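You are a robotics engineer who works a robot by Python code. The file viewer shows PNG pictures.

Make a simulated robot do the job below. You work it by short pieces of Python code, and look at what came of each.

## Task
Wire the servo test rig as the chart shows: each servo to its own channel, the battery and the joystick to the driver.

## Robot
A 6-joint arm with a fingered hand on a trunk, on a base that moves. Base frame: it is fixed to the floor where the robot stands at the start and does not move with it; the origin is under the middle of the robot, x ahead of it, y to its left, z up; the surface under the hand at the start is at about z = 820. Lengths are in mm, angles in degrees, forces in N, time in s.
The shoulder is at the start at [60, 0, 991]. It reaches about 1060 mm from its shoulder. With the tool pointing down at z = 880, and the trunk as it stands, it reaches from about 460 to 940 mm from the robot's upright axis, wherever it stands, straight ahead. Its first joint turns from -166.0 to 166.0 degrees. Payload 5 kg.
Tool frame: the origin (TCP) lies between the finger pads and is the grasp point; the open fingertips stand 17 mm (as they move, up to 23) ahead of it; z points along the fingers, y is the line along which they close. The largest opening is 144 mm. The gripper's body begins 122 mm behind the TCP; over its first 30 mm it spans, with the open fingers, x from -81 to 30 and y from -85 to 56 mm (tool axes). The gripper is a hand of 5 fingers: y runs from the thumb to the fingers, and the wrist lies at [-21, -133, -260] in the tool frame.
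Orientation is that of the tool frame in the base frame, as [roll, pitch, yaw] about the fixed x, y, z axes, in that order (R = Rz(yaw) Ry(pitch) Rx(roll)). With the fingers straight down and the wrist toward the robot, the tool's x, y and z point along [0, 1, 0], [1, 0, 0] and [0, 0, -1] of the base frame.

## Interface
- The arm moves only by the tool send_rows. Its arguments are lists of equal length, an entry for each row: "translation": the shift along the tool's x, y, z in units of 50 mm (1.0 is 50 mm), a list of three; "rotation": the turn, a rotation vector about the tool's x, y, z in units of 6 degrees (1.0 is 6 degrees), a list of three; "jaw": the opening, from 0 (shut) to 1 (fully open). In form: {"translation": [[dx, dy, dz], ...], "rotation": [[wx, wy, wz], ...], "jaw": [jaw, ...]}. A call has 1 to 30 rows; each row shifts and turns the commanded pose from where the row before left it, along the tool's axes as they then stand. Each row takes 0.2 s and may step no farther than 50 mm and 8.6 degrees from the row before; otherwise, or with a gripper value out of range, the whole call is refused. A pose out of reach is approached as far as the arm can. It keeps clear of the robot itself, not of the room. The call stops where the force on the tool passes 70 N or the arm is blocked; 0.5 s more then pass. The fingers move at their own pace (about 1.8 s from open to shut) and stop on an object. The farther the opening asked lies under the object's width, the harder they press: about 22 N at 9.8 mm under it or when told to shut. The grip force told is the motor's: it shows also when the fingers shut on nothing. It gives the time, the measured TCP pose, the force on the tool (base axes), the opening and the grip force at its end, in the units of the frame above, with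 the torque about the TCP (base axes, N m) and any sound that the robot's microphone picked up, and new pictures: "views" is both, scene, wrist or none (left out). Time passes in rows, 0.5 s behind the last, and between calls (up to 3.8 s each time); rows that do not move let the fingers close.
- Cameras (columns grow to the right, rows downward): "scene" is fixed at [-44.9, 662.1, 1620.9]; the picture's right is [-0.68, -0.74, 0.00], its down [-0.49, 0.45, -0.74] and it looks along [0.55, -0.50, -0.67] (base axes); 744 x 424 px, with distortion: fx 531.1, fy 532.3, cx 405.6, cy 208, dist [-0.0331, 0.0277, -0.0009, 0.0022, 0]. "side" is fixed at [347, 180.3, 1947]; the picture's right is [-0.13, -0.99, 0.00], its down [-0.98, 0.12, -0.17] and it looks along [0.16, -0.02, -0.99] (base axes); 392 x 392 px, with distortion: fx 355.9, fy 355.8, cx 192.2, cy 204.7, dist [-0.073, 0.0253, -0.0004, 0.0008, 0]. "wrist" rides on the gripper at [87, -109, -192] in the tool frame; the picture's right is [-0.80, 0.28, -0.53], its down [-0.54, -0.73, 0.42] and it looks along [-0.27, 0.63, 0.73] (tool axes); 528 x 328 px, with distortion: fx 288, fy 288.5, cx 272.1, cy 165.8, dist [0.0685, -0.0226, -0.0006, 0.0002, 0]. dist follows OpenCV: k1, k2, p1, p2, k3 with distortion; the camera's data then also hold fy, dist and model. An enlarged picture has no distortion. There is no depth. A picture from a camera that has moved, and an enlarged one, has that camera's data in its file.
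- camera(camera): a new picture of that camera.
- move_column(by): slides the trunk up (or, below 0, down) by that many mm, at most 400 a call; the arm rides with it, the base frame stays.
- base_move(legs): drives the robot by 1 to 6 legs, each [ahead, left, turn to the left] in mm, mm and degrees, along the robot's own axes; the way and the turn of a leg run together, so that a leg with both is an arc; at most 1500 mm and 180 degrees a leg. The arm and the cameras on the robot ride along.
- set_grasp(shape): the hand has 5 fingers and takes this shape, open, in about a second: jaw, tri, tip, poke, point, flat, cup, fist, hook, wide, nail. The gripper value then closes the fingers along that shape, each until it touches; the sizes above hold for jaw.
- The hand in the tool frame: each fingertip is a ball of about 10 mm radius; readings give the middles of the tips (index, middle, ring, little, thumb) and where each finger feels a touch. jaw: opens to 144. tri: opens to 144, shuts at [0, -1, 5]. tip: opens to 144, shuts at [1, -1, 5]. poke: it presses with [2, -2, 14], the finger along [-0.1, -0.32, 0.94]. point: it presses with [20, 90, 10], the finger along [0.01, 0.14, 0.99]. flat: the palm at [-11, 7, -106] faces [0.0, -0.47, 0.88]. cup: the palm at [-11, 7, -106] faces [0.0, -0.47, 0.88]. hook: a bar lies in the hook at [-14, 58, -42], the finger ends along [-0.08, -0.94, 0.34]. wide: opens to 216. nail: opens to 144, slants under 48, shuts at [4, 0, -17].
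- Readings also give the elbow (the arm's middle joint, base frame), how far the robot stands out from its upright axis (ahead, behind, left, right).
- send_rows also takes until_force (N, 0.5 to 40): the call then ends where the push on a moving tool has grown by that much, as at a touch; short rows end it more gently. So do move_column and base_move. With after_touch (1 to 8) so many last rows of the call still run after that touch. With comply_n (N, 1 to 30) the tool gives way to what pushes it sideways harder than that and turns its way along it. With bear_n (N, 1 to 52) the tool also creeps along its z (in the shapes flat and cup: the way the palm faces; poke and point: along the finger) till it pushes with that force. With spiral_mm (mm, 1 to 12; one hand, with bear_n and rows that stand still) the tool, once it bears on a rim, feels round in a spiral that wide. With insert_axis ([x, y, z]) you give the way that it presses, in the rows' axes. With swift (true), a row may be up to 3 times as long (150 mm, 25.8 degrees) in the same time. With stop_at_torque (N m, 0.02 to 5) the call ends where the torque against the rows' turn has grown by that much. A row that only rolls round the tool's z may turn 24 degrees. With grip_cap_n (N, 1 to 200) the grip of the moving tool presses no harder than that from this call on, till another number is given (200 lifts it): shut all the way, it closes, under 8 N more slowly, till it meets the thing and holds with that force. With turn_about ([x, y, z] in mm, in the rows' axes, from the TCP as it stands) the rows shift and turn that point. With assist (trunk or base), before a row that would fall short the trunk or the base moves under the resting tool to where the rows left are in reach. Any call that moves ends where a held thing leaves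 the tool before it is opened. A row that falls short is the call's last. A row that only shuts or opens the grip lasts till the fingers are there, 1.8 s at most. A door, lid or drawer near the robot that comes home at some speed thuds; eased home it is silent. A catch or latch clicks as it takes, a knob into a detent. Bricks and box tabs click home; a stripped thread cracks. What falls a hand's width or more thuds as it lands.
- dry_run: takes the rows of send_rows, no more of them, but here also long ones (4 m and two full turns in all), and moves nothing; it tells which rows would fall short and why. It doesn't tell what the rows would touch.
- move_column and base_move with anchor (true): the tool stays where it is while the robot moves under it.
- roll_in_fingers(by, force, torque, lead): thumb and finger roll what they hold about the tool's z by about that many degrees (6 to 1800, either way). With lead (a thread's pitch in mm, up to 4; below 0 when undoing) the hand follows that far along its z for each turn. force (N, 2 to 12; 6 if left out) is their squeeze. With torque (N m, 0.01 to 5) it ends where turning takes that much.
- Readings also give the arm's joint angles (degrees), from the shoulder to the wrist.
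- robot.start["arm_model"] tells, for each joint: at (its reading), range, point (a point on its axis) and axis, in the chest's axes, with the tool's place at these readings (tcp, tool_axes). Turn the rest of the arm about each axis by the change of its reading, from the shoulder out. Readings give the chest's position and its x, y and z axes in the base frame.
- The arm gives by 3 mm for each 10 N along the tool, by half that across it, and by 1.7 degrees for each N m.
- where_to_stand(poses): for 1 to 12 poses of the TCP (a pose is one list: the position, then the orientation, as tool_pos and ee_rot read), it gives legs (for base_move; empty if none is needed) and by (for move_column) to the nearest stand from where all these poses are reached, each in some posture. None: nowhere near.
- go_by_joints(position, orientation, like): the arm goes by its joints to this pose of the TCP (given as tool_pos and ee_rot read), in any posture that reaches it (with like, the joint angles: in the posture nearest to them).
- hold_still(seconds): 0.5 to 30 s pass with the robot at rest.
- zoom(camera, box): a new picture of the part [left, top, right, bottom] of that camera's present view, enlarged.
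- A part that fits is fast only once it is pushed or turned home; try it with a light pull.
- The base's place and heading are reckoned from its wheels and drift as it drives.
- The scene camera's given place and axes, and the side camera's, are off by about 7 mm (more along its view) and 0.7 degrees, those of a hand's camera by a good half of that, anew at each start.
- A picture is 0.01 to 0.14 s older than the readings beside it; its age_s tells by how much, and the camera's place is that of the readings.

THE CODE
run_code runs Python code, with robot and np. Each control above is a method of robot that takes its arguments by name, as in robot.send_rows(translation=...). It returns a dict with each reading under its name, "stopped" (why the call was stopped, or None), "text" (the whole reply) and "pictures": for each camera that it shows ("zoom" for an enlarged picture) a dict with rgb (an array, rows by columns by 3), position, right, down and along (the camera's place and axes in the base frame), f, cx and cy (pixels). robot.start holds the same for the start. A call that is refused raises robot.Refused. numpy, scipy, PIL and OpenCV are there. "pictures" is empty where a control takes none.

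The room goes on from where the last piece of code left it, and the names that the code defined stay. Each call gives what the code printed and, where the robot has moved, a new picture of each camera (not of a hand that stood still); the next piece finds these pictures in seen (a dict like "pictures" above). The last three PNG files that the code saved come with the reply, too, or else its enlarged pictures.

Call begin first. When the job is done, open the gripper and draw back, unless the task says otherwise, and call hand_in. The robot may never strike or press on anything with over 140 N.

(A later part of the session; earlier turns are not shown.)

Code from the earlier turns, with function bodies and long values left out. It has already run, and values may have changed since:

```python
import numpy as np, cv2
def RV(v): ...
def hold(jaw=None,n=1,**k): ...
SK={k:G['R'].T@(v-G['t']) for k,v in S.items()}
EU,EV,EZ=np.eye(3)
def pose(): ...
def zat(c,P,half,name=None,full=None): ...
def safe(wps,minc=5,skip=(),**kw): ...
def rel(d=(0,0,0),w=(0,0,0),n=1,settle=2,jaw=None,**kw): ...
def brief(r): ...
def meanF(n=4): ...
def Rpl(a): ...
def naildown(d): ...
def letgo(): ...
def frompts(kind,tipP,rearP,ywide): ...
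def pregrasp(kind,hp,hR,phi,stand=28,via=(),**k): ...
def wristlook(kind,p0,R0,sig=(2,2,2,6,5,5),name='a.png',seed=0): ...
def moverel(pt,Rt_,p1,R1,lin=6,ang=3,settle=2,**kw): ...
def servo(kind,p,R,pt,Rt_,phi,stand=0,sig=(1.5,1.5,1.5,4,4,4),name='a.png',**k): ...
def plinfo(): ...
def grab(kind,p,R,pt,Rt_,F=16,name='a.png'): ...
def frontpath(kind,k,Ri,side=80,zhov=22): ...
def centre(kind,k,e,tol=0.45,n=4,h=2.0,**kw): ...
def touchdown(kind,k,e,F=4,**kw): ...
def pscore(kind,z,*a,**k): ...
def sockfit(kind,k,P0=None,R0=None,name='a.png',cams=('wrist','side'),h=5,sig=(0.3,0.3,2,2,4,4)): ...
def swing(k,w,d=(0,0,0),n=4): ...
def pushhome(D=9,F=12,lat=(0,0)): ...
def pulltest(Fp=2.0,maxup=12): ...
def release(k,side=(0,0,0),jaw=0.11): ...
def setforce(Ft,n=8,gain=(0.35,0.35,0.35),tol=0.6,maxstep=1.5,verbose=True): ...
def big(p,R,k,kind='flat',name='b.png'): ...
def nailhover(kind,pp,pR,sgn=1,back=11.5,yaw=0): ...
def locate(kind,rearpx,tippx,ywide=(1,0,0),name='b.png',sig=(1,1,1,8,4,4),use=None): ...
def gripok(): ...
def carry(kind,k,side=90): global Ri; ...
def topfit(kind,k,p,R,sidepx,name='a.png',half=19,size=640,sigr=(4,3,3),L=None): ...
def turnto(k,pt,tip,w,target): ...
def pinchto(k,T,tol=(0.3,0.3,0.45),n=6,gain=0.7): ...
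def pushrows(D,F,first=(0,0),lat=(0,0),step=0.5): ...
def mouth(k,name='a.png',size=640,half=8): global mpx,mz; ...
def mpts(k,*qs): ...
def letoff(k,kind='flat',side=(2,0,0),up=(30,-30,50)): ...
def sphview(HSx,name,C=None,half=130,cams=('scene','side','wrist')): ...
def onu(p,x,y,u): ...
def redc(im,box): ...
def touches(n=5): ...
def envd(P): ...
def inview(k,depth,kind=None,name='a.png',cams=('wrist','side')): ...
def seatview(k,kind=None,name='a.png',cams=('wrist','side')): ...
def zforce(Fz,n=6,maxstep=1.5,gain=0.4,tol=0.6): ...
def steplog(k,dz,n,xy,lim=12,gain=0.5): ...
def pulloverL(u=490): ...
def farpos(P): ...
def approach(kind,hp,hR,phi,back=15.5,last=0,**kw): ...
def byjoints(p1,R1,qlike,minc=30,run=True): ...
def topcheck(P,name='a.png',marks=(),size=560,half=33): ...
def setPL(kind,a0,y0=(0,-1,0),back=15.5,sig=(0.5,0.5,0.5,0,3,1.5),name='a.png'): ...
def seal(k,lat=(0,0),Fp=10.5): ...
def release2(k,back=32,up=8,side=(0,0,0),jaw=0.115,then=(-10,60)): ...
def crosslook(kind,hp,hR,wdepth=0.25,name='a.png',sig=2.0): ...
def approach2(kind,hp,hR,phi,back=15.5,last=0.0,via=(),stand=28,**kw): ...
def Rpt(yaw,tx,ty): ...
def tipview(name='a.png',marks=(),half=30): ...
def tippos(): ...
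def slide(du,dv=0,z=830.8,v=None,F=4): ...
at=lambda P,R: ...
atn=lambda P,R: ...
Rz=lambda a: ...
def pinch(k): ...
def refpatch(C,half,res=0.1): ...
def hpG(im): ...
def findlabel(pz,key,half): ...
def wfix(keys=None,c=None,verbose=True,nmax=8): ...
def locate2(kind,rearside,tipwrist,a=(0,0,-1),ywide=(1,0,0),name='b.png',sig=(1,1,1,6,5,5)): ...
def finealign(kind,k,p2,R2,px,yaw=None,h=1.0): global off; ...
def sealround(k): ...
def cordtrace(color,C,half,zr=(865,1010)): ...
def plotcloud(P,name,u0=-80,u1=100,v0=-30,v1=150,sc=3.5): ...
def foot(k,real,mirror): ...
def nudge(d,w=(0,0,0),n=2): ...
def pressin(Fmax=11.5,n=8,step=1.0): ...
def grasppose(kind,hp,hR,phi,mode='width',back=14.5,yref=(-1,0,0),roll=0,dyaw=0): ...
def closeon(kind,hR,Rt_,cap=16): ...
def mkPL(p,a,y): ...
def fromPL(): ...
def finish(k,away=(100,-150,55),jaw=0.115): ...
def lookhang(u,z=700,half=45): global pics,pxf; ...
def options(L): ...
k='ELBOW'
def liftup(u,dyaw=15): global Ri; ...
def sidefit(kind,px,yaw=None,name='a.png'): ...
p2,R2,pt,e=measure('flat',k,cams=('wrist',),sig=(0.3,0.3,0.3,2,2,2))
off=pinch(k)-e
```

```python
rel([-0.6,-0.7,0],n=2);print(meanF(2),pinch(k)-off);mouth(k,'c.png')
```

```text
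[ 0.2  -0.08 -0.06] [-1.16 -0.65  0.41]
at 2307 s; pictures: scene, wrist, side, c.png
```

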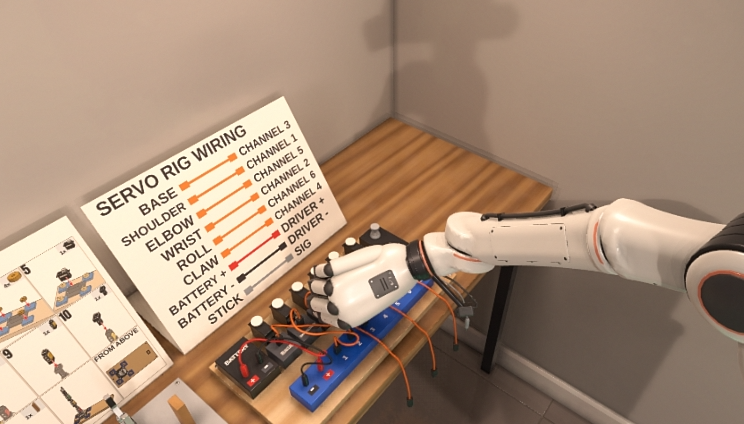

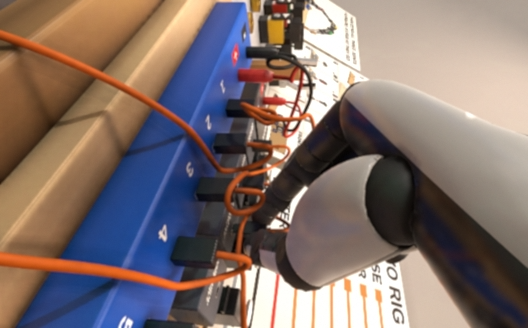

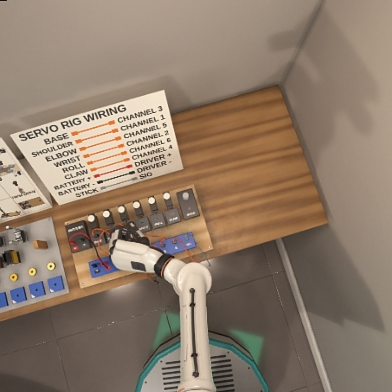

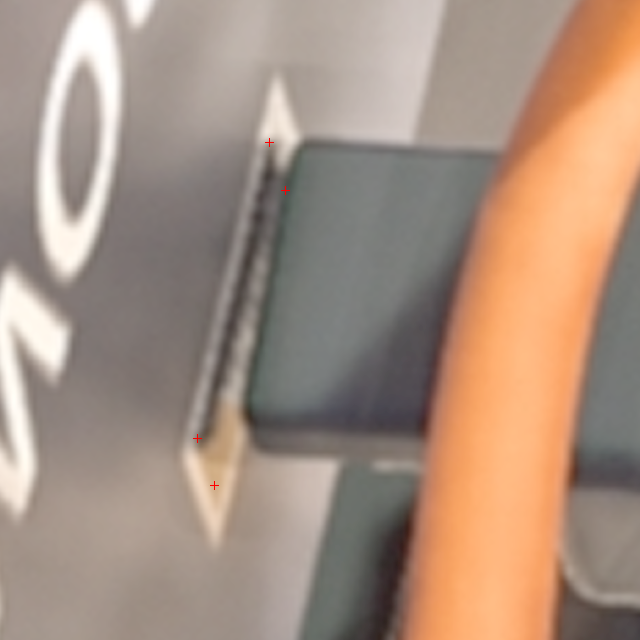

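```python
h,F=pushrows(7,4,first=(0.1,0.1));print(pinch(k)-off);mouth(k,'c.png');inview(k,3,name='b.png')
```

```text
push stopped in row 9: th [] [0.85 0.69 1.59]
[-1.89 -1.85 -1.85]
pinch rel socket [-3.82 -2.62 21.3 ] n 9
at 2310 s; pictures: scene, wrist, side, c.png, b.png
```

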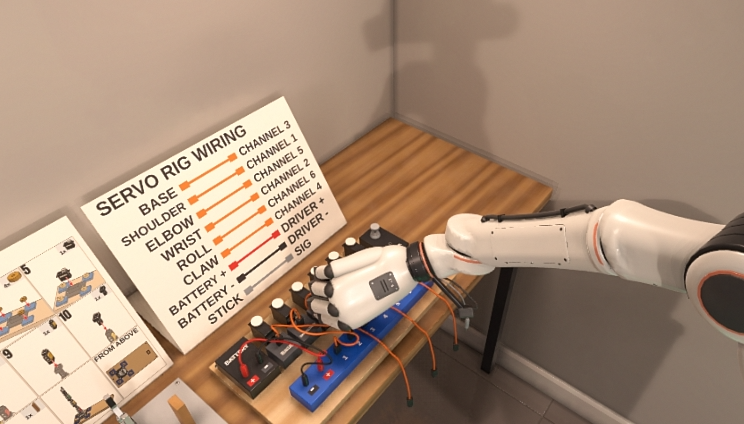

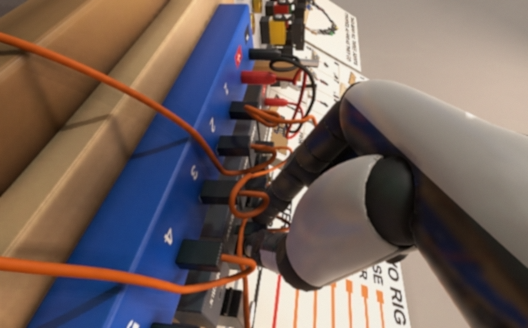

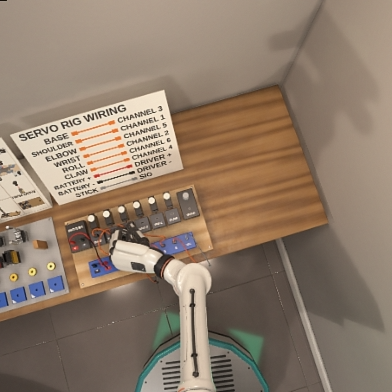

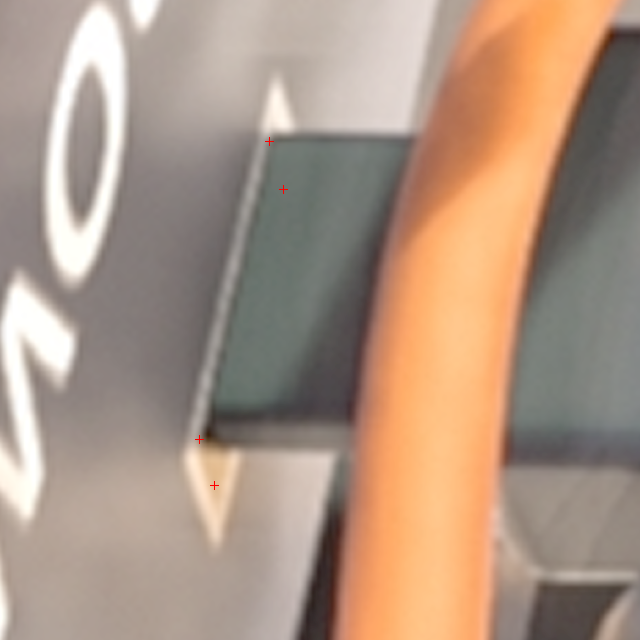

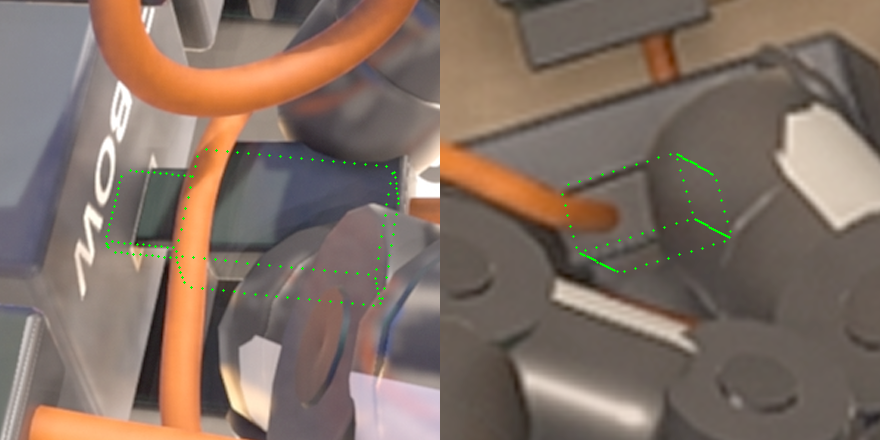

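```python
rel([0.8,0.9,1.3],n=2);print(meanF(2),pinch(k)-off);mouth(k,'c.png')
```

```text
[ 0.62 -0.14  0.11] [-0.07 -1.89  0.52]
at 2312 s; pictures: scene, wrist, side, c.png
```

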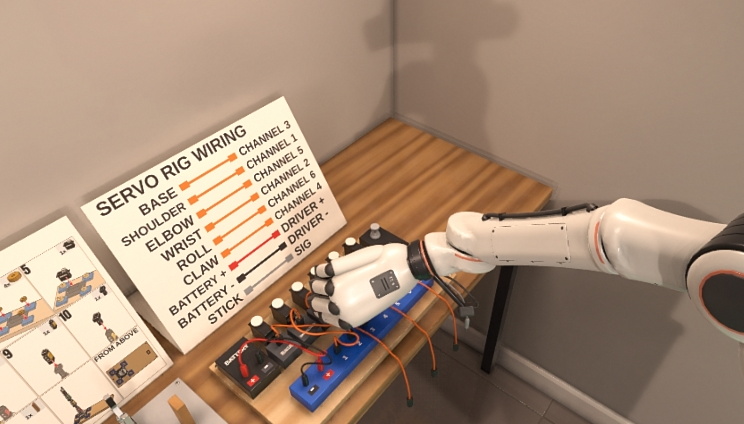

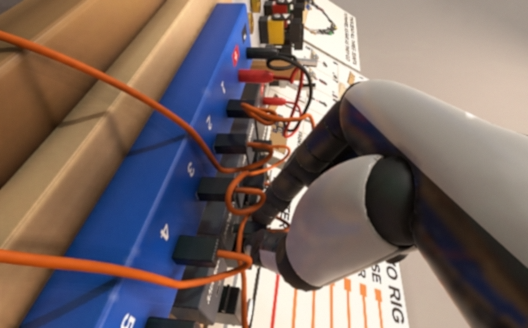

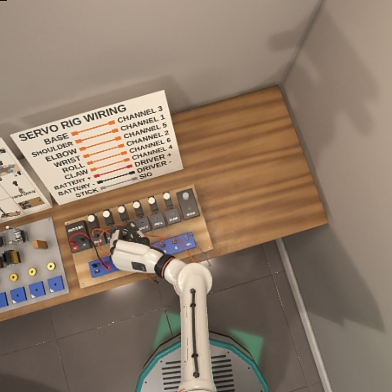

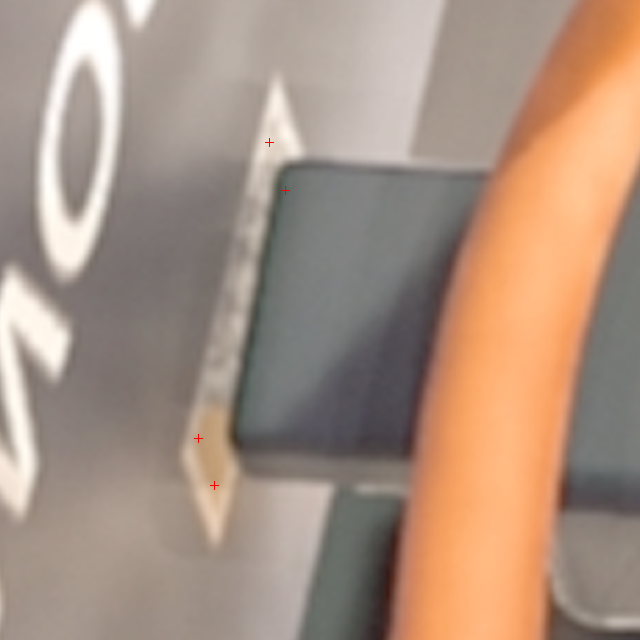

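```python
c=pinchto(k,off+[-0.55,-0.25,0.5],tol=(0.3,0.35,0.45),n=7);print(pinch(k)-off);mouth(k,'c.png')
```

```text
pinchto [[-2.0, -2.66, 23.66], [-3.08, -1.64, 23.57], [-2.04, -0.95, 22.68], [-1.56, -0.82, 23.52], [-1.63, -0.74, 23.62], [-2.49, -0.47, 22.71], [-2.32, -0.56, 23.56]]
[-0.67 -0.02  0.45]
at 2325 s; pictures: scene, wrist, side, c.png
```

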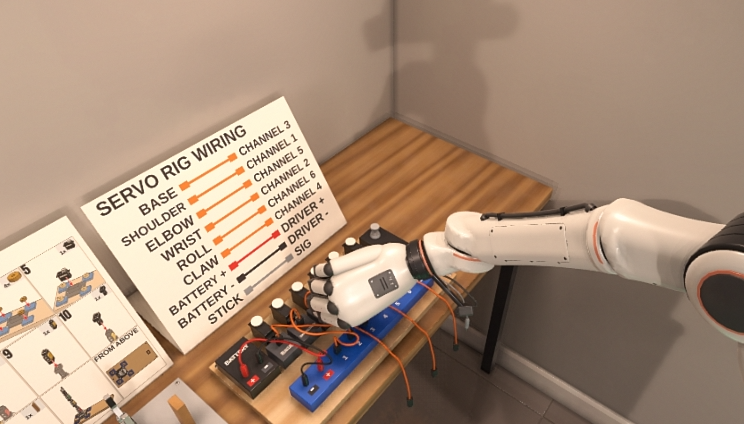

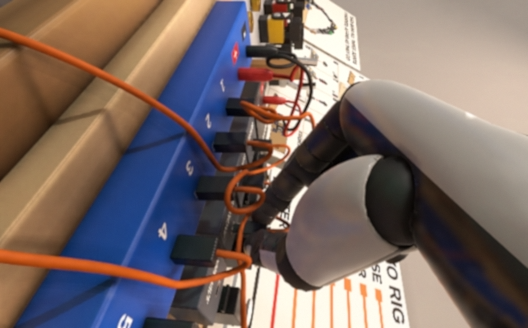

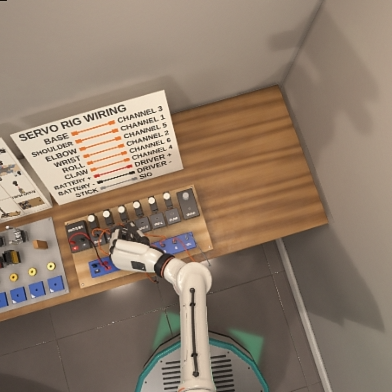

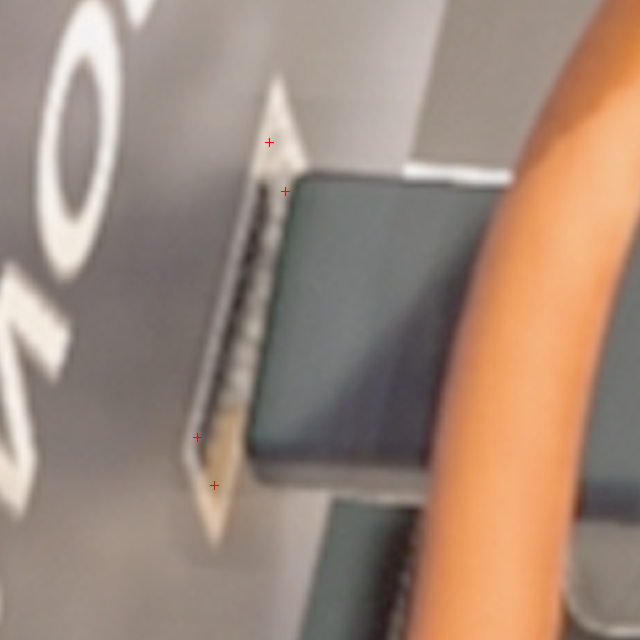

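```python
h,F=pushrows(7,3.5,first=(-0.25,-0.15));print(pinch(k)-off);mouth(k,'c.png');inview(k,3,name='b.png')
```

```text
push stopped in row 10: t [] [-0.49  0.2   1.57]
[-0.76 -0.81 -2.36]
pinch rel socket [-2.69 -1.58 20.79] n 9
at 2328 s; pictures: scene, wrist, side, c.png, b.png
```

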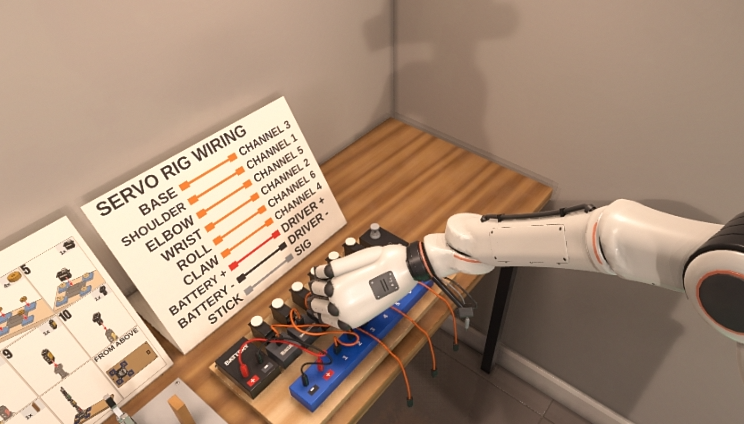

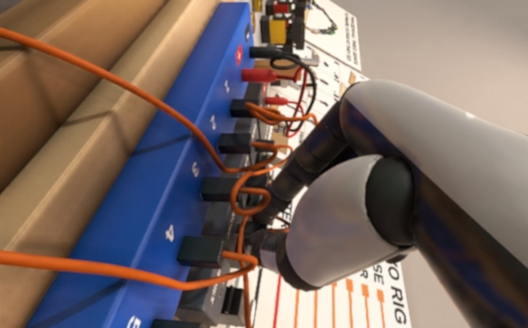

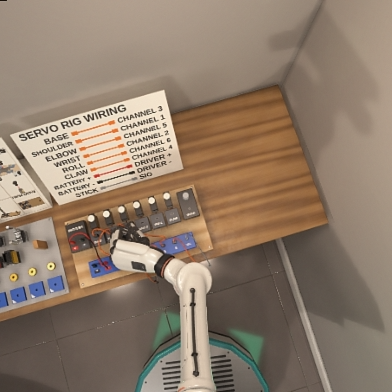

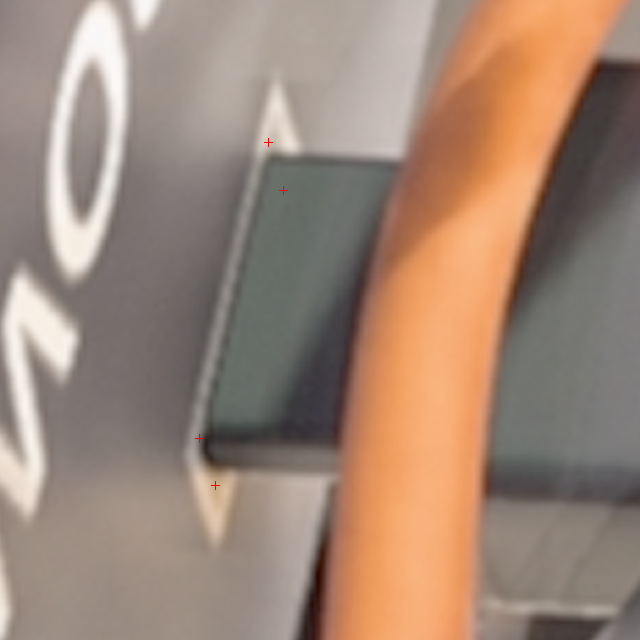

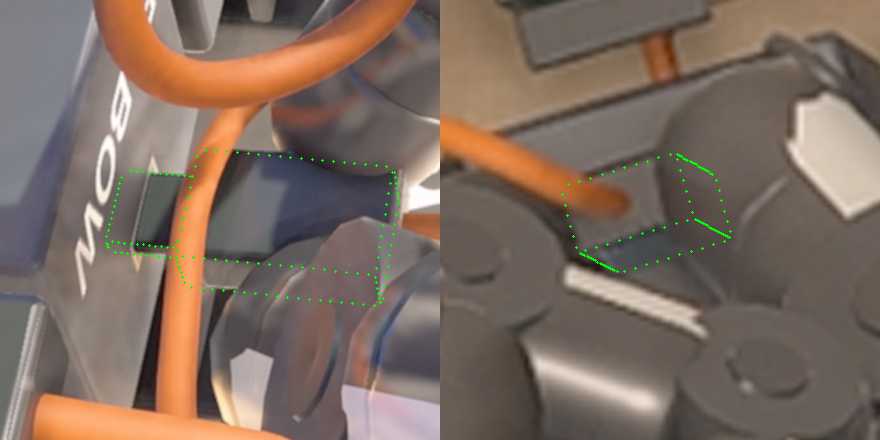

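```python
h,F=pushrows(4,4,first=(0.5,0.5));print(pinch(k)-off);mouth(k,'c.png');inview(k,4,name='b.png')
```

```text
push stopped in row 9: th [] [-0.28 -0.57  2.05]
[-1.1  -0.14 -3.05]
pinch rel socket [-3.04 -0.91 20.1 ] n 9
at 2332 s; pictures: scene, wrist, side, c.png, b.png
```

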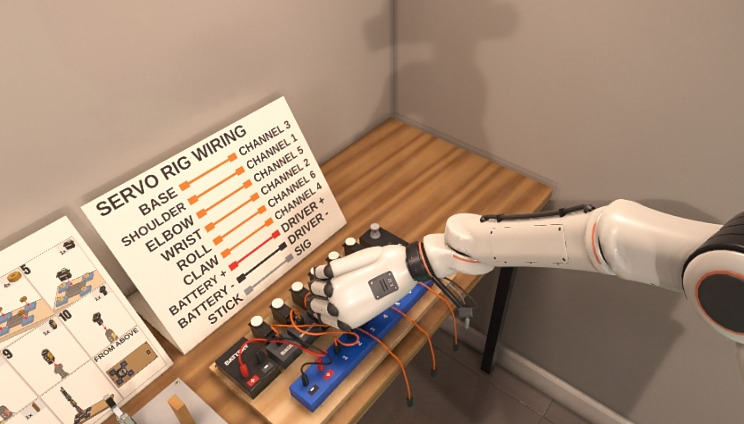

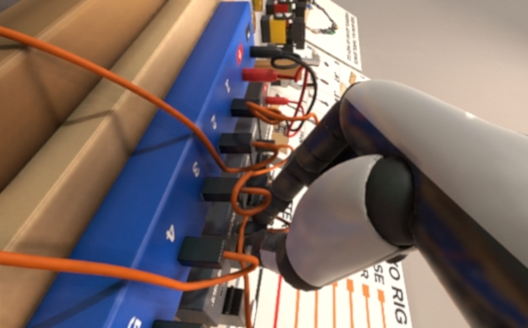

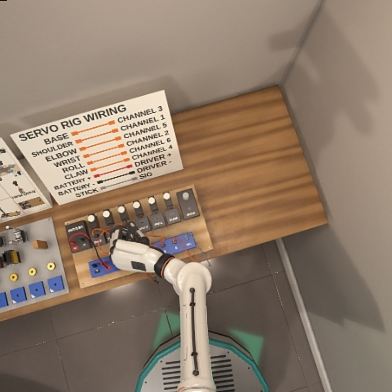

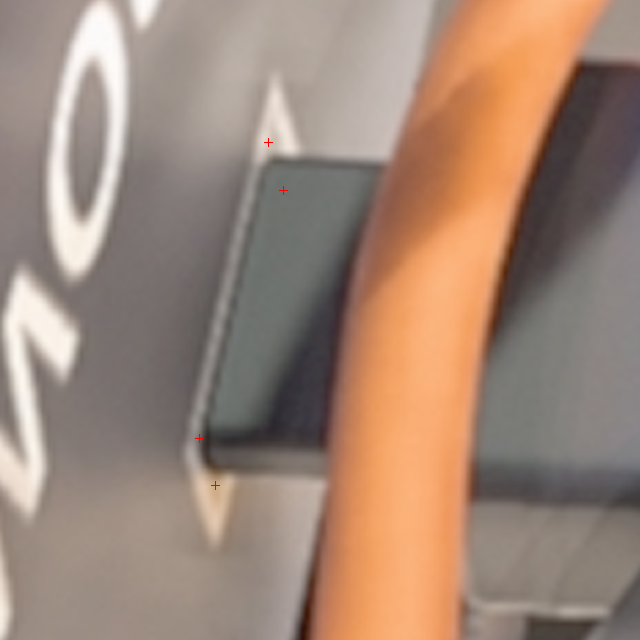

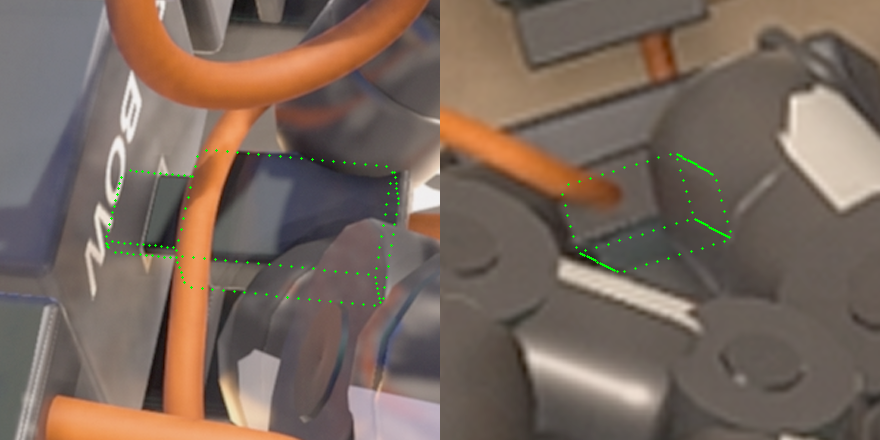

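```python
nudge([1.0,-0.3,0],[0,2.0,0]);hold(0.0,n=1,grip_cap_n=20)
H=pressin(Fmax=8,n=7);print(pinch(k)-off);mouth(k,'c.png');inview(k,6,name='b.png')
```

```text
pressin [[0.1, -0.6, 0.3], [-0.9, -0.3, 3.6], [-1.2, -0.5, 4.5], [-1.2, -0.8, 6.0], [-1.4, -0.6, 6.1], [-2.0, -1.1, 7.5], [-1.5, -1.1, 8.8]] []
[-0.44 -0.02 -5.08]
pinch rel socket [-2.37 -0.79 18.07] n 9
at 2339 s; pictures: scene, wrist, side, c.png, b.png
```

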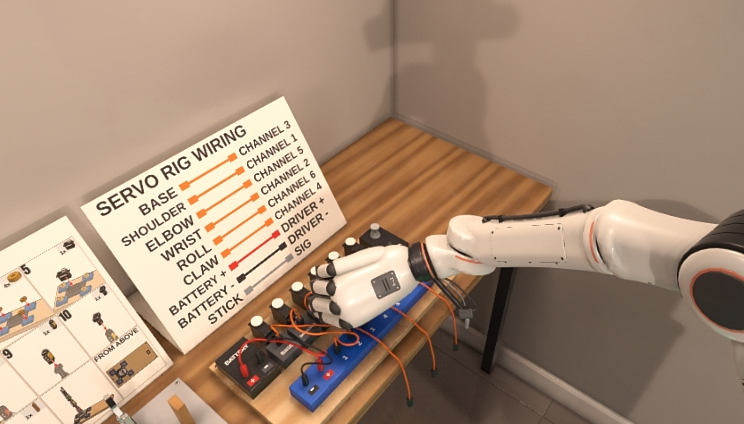

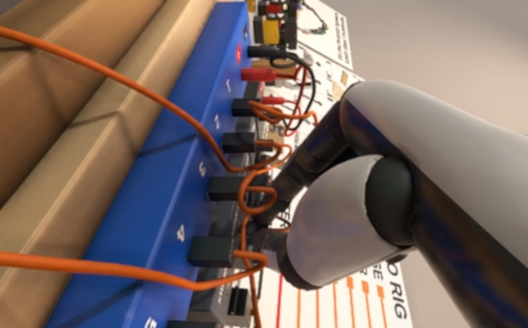

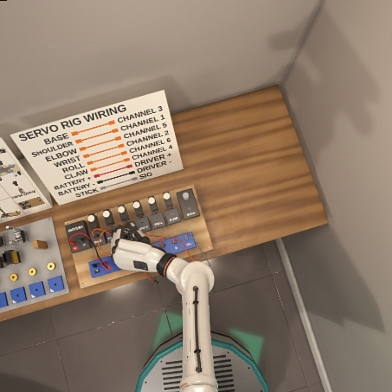

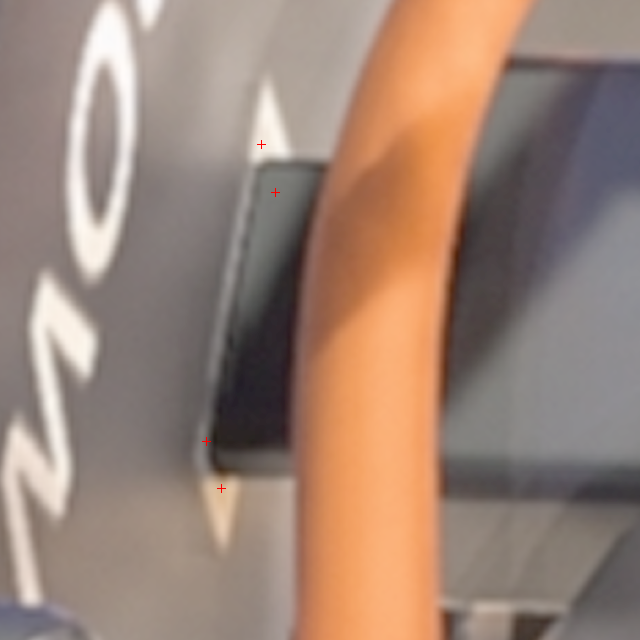

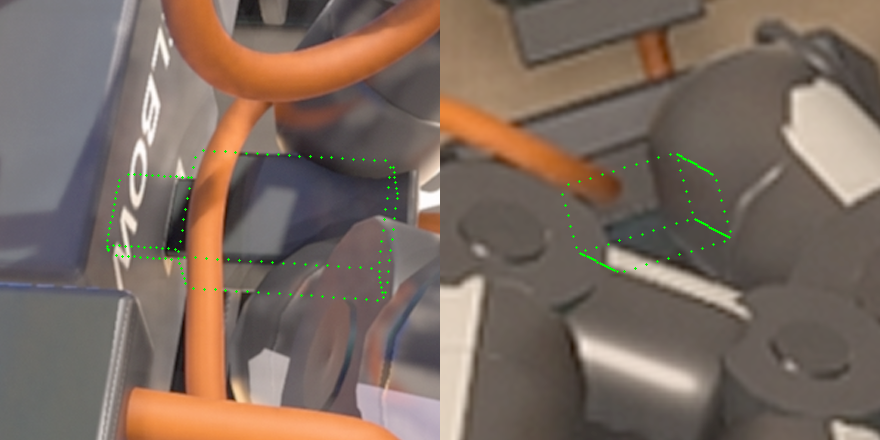

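```python
nudge([0.3,-1.5,0],[0,0.5,0])
H=pressin(Fmax=11,n=7);print(pinch(k)-off);mouth(k,'c.png');inview(k,7.8,name='b.png')
```

```text
pressin [[-2.2, -1.1, 8.4], [-1.8, -1.0, 9.4], [-1.8, -1.4, 10.9], [-1.7, -0.3, 7.3]] ['heard: snap']
[ 0.1  -1.37 -9.13]
pinch rel socket [-1.83 -2.13 14.02] n 9
at 2344 s; pictures: scene, wrist, side, c.png, b.png
```

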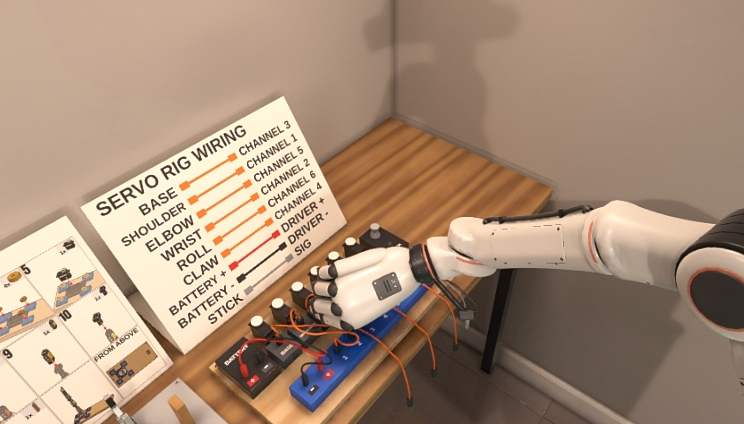

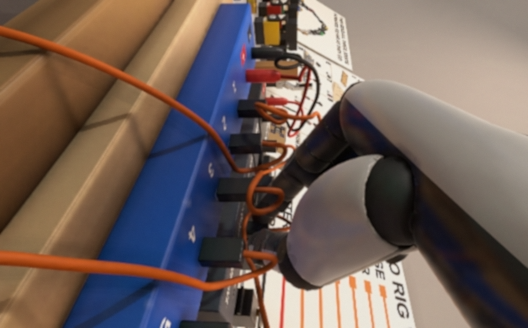

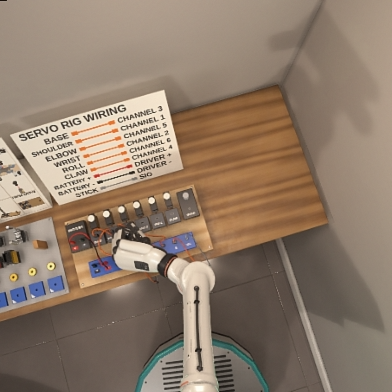

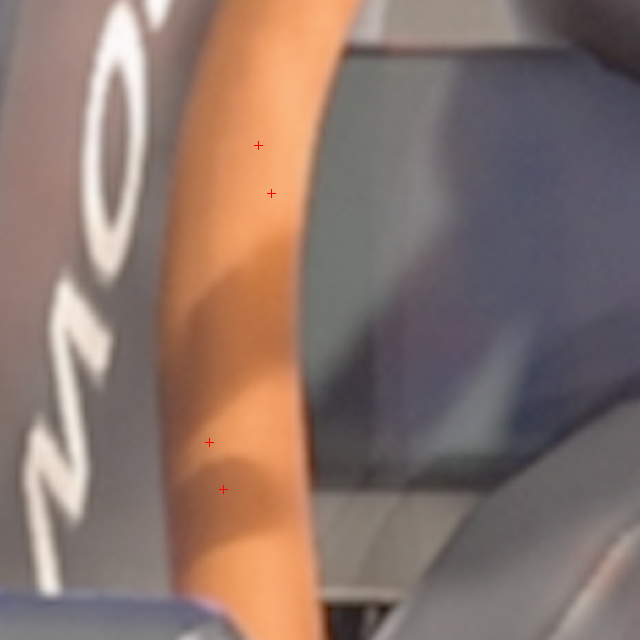

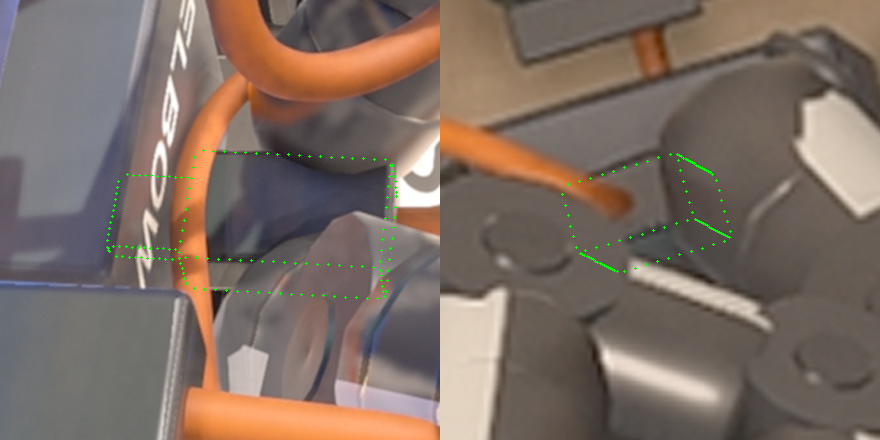

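```python
finish(k,away=(60,-170,70))
```

```text
zforce 10 [[-1.9, -0.1, 6.8], [-2.5, -0.2, 7.3], [-1.8, -0.6, 8.1]] []
zforce 0 [[-2.2, -0.9, 9.7], [-2.4, 0.1, 6.7], [-1.7, -0.3, 3.3], [-1.7, -0.2, 1.6], [-1.2, 1.4, 0.4]] []
zforce -3 [[-1.4, 1.7, 1.1], [-1.6, 1.6, 0.9], [-1.3, 0.6, -0.9], [-0.8, 0.8, -1.8], [-0.0, 0.9, -2.9]] []
[[1.3, 3.3, 5.8], None, None, None, [-1.0, -9.3, 4.9]]
zforce 6 [[-0.2, 0.9, -2.8], [0.6, 0.9, 1.4], [-0.4, 0.2, 4.9]] []
z 891.4 p [119.3   73.28] F [-0.3  -0.56 -0.5 ] w 16.4 g 0.0 touch None | stopped in row 5: the held thing left the tool; the commanded pose is now the measured one | []
at 2363 s; pictures: scene, wrist, side, c.png, b.png, a.png
```

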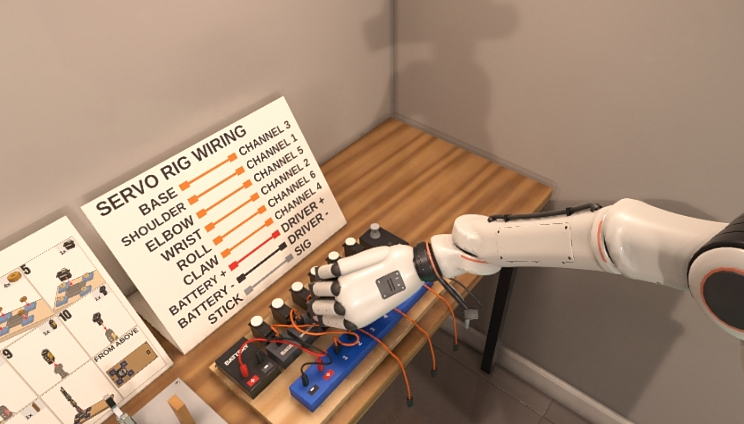

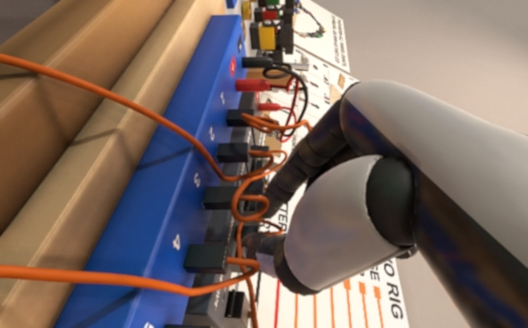

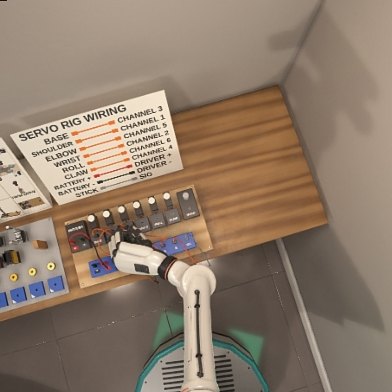

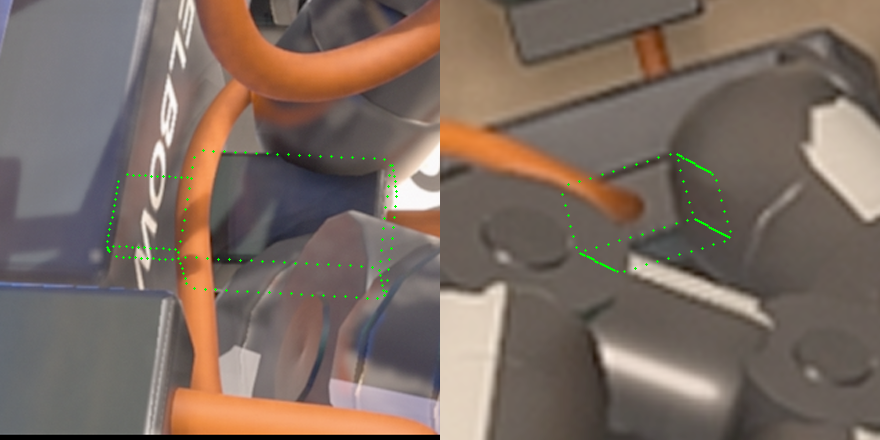

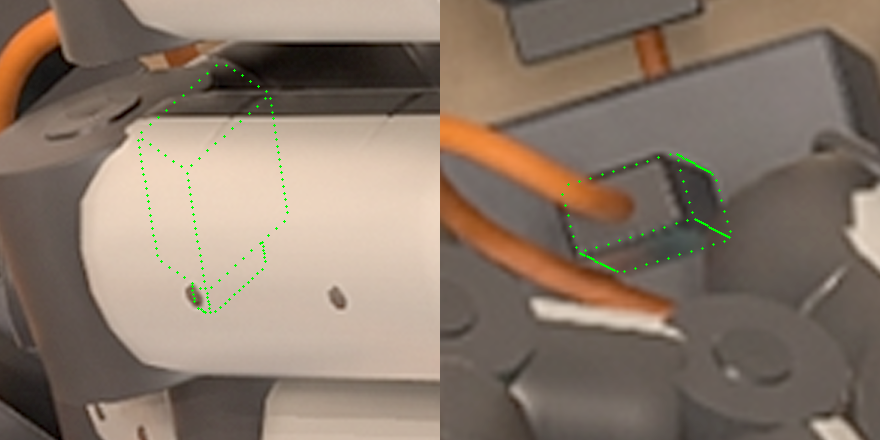

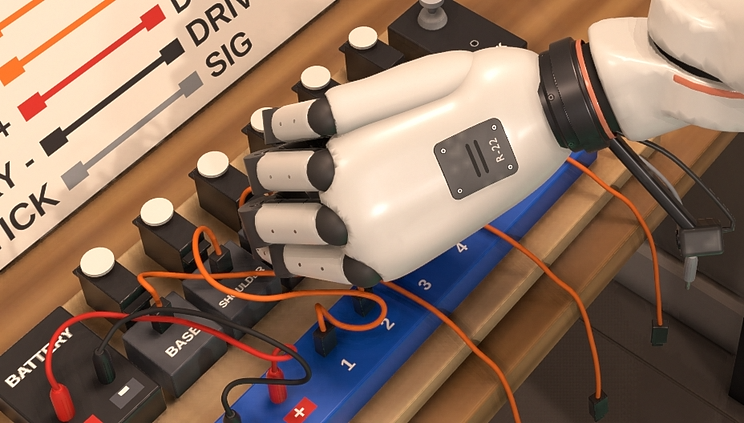

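```python
p,R=pose()
r=rel(-20*R[:,2]+[0,0,45],n=8,settle=0,until_force=3.5);brief(r)
if not r['stopped']:
    p,R=pose();r=safe([(p+[10,-20,45],R),(p+np.array([80,-180,60]),R)],lin=15,until_force=4)
seatview(k,cams=('scene','side'),name='b.png');zat('scene',[SK[k][0]+30,30,890],130,'a.png');zat('side',[150,30,890],130,'c.png')
```

```text
z 947.1 p [121.47  58.61] F [-0.63 -0.1   0.5 ] w 16.6 g 0.0 touch None | None | []
check: worst (69.1, 'plugELBOW', 'h8', [125.0, 52.0, 962.0]) maxjstep 3.2 ikerr 0.0 qend [ 24.  -1.   0. 124. -79. -82.  28.] min|J6| 64.0
t 2376.1 p [ 203.47 -122.47 1007.03] x [-0.17 -0.6  -0.78] z [-0.09  0.8  -0.59] F [ 0.82  0.67 -1.  ] w 16.6 g 0.1 q [23.8, -0.2, 0.0, 123.5, -78.5, -82.7, 27.8]
at 2376 s; pictures: scene, wrist, side, b.png, a.png, c.png
```

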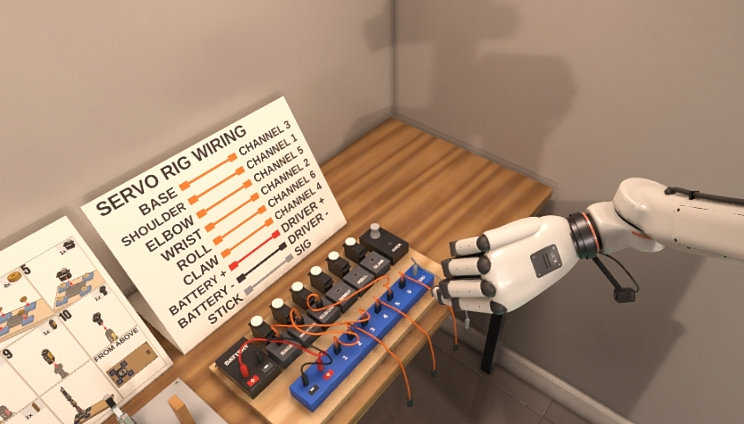

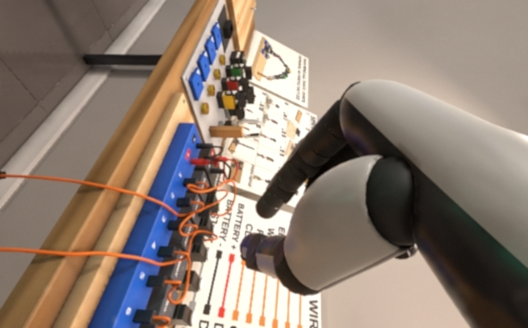

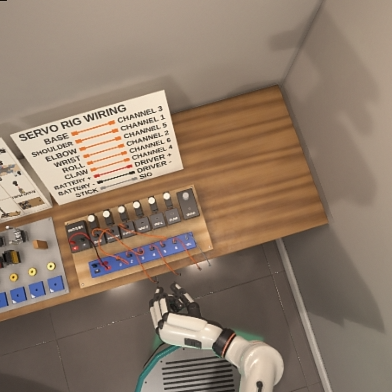

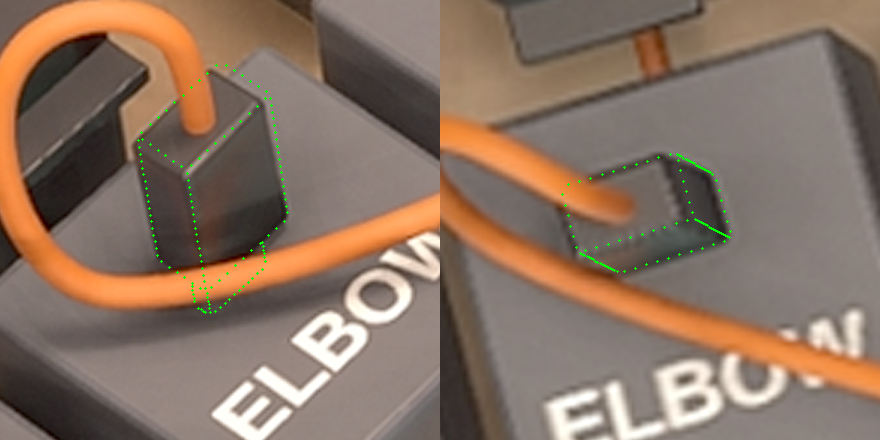

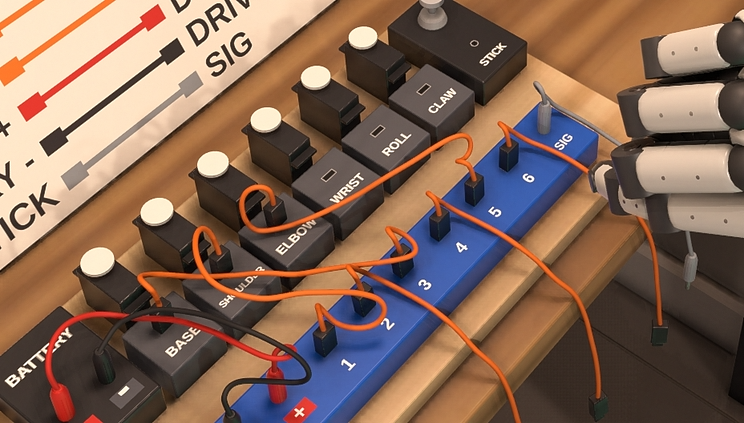

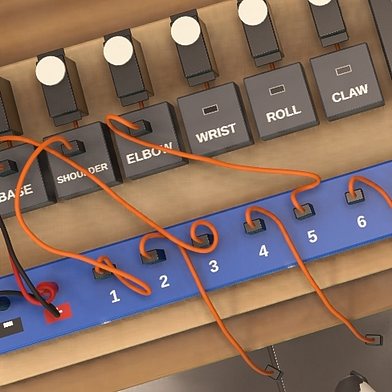

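```python
k='WRIST';lookhang(145,z=700)
```

```text
check: worst (90.4, 'table', 'h8', [188.0, -185.0, 791.0]) maxjstep 5.0 ikerr 0.0 qend [ 22.  22.   0. 138. -73. -65. -19.] min|J6| 65.0
t 2380.5 p [ 187.79 -178.63  744.83] x [-0.01 -0.67 -0.74] z [-0.    0.74 -0.67] F [ 0.57 -0.2   0.3 ] w 23.1 g 0.0 q [21.7, 21.6, 0.0, 137.6, -72.8, -65.1, -18.8]
at 2380 s; pictures: scene, wrist, side, b.png, a.png
```

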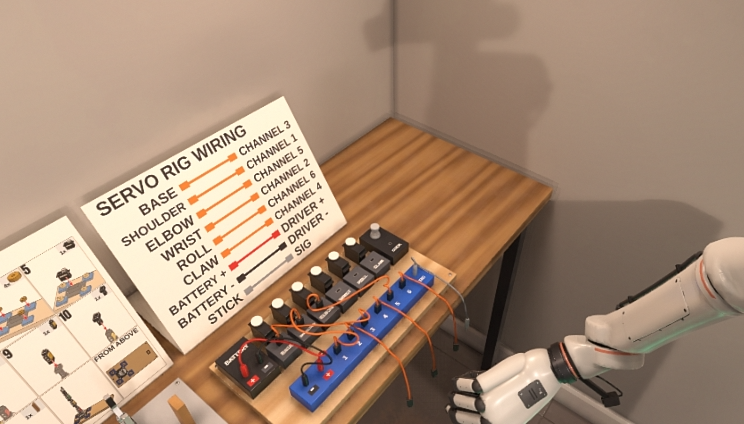

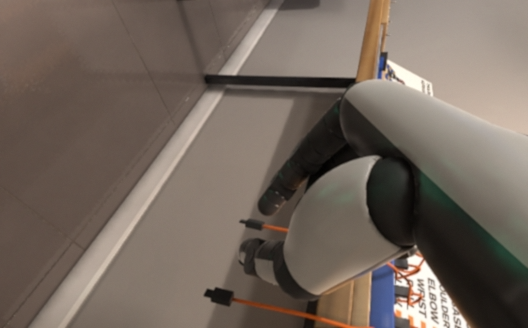

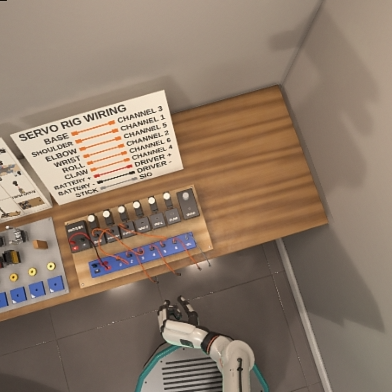

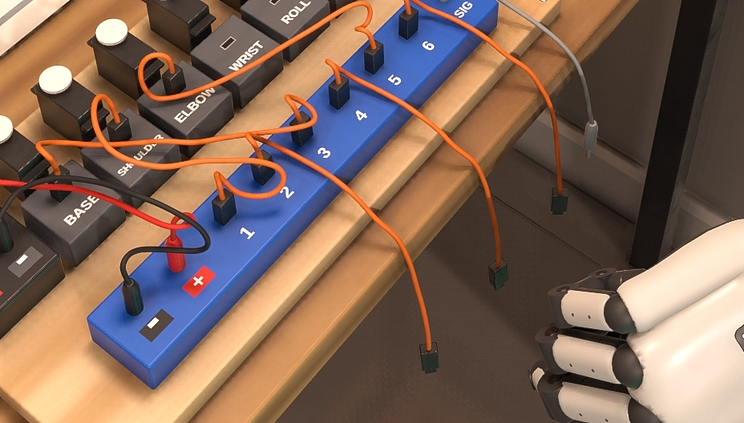

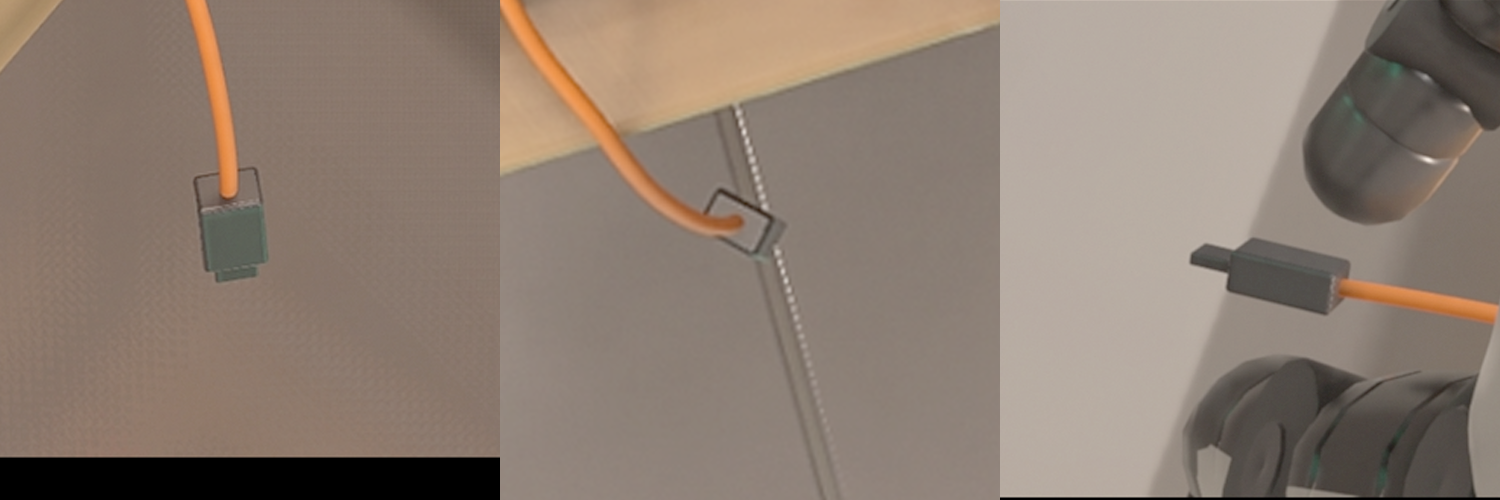

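```python
hp,hR=locate('flat',[(229,190),(739,220)],[(236,278),(1198,256)],ywide=RV([0,0,-45.5])@EU,sig=(1,1,1,8,4,4))
print(hp,hR)
options([(40,5,0),(38,5,0),(37,6,2),(36,6,3),(37,10,5),(39,8,3)])
```

```text
(array([146.11, -99.12, 713.27]), [0.01, 0.01]) (array([ 145.08, -101.97,  688.71]), [1.29, 1.29]) 24.747096542878126
plug [ 145.55 -101.08  694.62] d [ 0.14 -0.01 -1.83] hand off [ 0.2  -0.67 -1.85] score 0.41 axis [-0.02 -0.12 -0.99] wide [ 0.72 -0.69  0.07]
[ 145.55 -101.08  694.62] [[-0.02  0.72 -0.69]
 [-0.12 -0.69 -0.71]
 [-0.99  0.07  0.1 ]]
40 5 0 [(-5.5, 'table', 'h26')] y [-0.72  0.7   0.02] [-12.  25.   0. 138.  11. -46. -45.] [array([-16.,  18.,   0., 143.,  15., -42., -48.])]
38 5 0 [(-3.1, 'table', 'h26')] y [-0.72  0.7   0.02] [-13.  26.   0. 139.  14. -49. -47.] [array([-17.,  18.,   0., 143.,  19., -46., -50.])]
37 6 2 [(0.0, 'table', 'h26')] y [-0.74  0.67  0.04] [-12.  27.   0. 139.  11. -53. -44.] [array([-16.,  19.,   0., 144.,  15., -49., -47.])]
36 6 3 [(1.7, 'table', 'h26')] y [-0.75  0.66  0.04] [-11.  27.   0. 140.  10. -54. -44.] [array([-15.,  19.,   0., 145.,  15., -51., -46.])]
37 10 5 [(4.6, 'table', 'h21')] y [-0.76  0.64  0.12] [ -8.  28.   0. 140.   4. -59. -37.] [array([-11.,  20.,   0., 146.,   7., -57., -38.])]
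39 8 3 [(0.1, 'table', 'h26')] y [-0.75  0.66  0.08] [ -9.  27.   0. 139.   5. -53. -39.] [array([-13.,  18.,   0., 145.,   8., -49., -41.])]
at 2380 s; pictures: b.png
```

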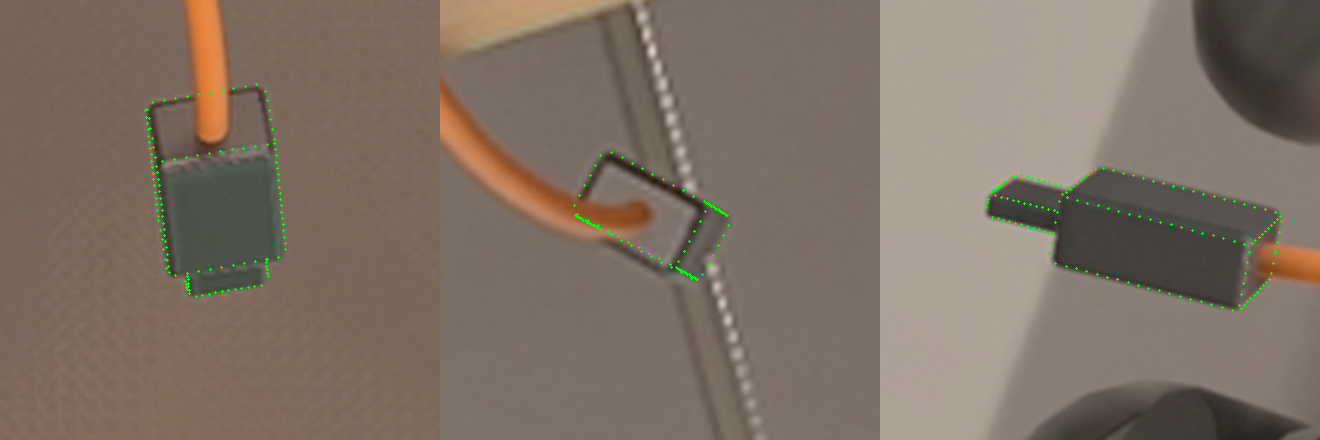

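```python
options([(37,10,7),(36,10,7),(36,10,5),(35,8,6),(35,10,6)])
```

```text
37 10 7 [(5.2, 'table', 'h21')] y [-0.78  0.61  0.12] [ -6.  28.   0. 140.  -0. -60. -36.] [array([ -9.,  20.,   0., 146.,   2., -57., -37.])]
36 10 7 [(6.0, 'table', 'h21')] y [-0.78  0.61  0.12] [ -7.  29.   0. 141.   2. -61. -36.] [array([-10.,  21.,   0., 147.,   4., -59., -37.])]
36 10 5 [(5.3, 'table', 'h21')] y [-0.76  0.64  0.12] [ -8.  29.   0. 141.   6. -61. -38.] [array([-12.,  21.,   0., 146.,   9., -58., -39.])]
35 8 6 [(6.2, 'table', 'h26')] y [-0.78  0.62  0.08] [ -9.  28.   0. 140.   5. -60. -40.] [array([-12.,  21.,   0., 146.,   9., -57., -42.])]
35 10 6 [(6.5, 'table', 'h21')] y [-0.77  0.62  0.12] [ -8.  29.   0. 141.   5. -63. -38.] [array([-11.,  21.,   0., 147.,   8., -60., -39.])]
at 2380 s; pictures: none, as the robot has not moved
```

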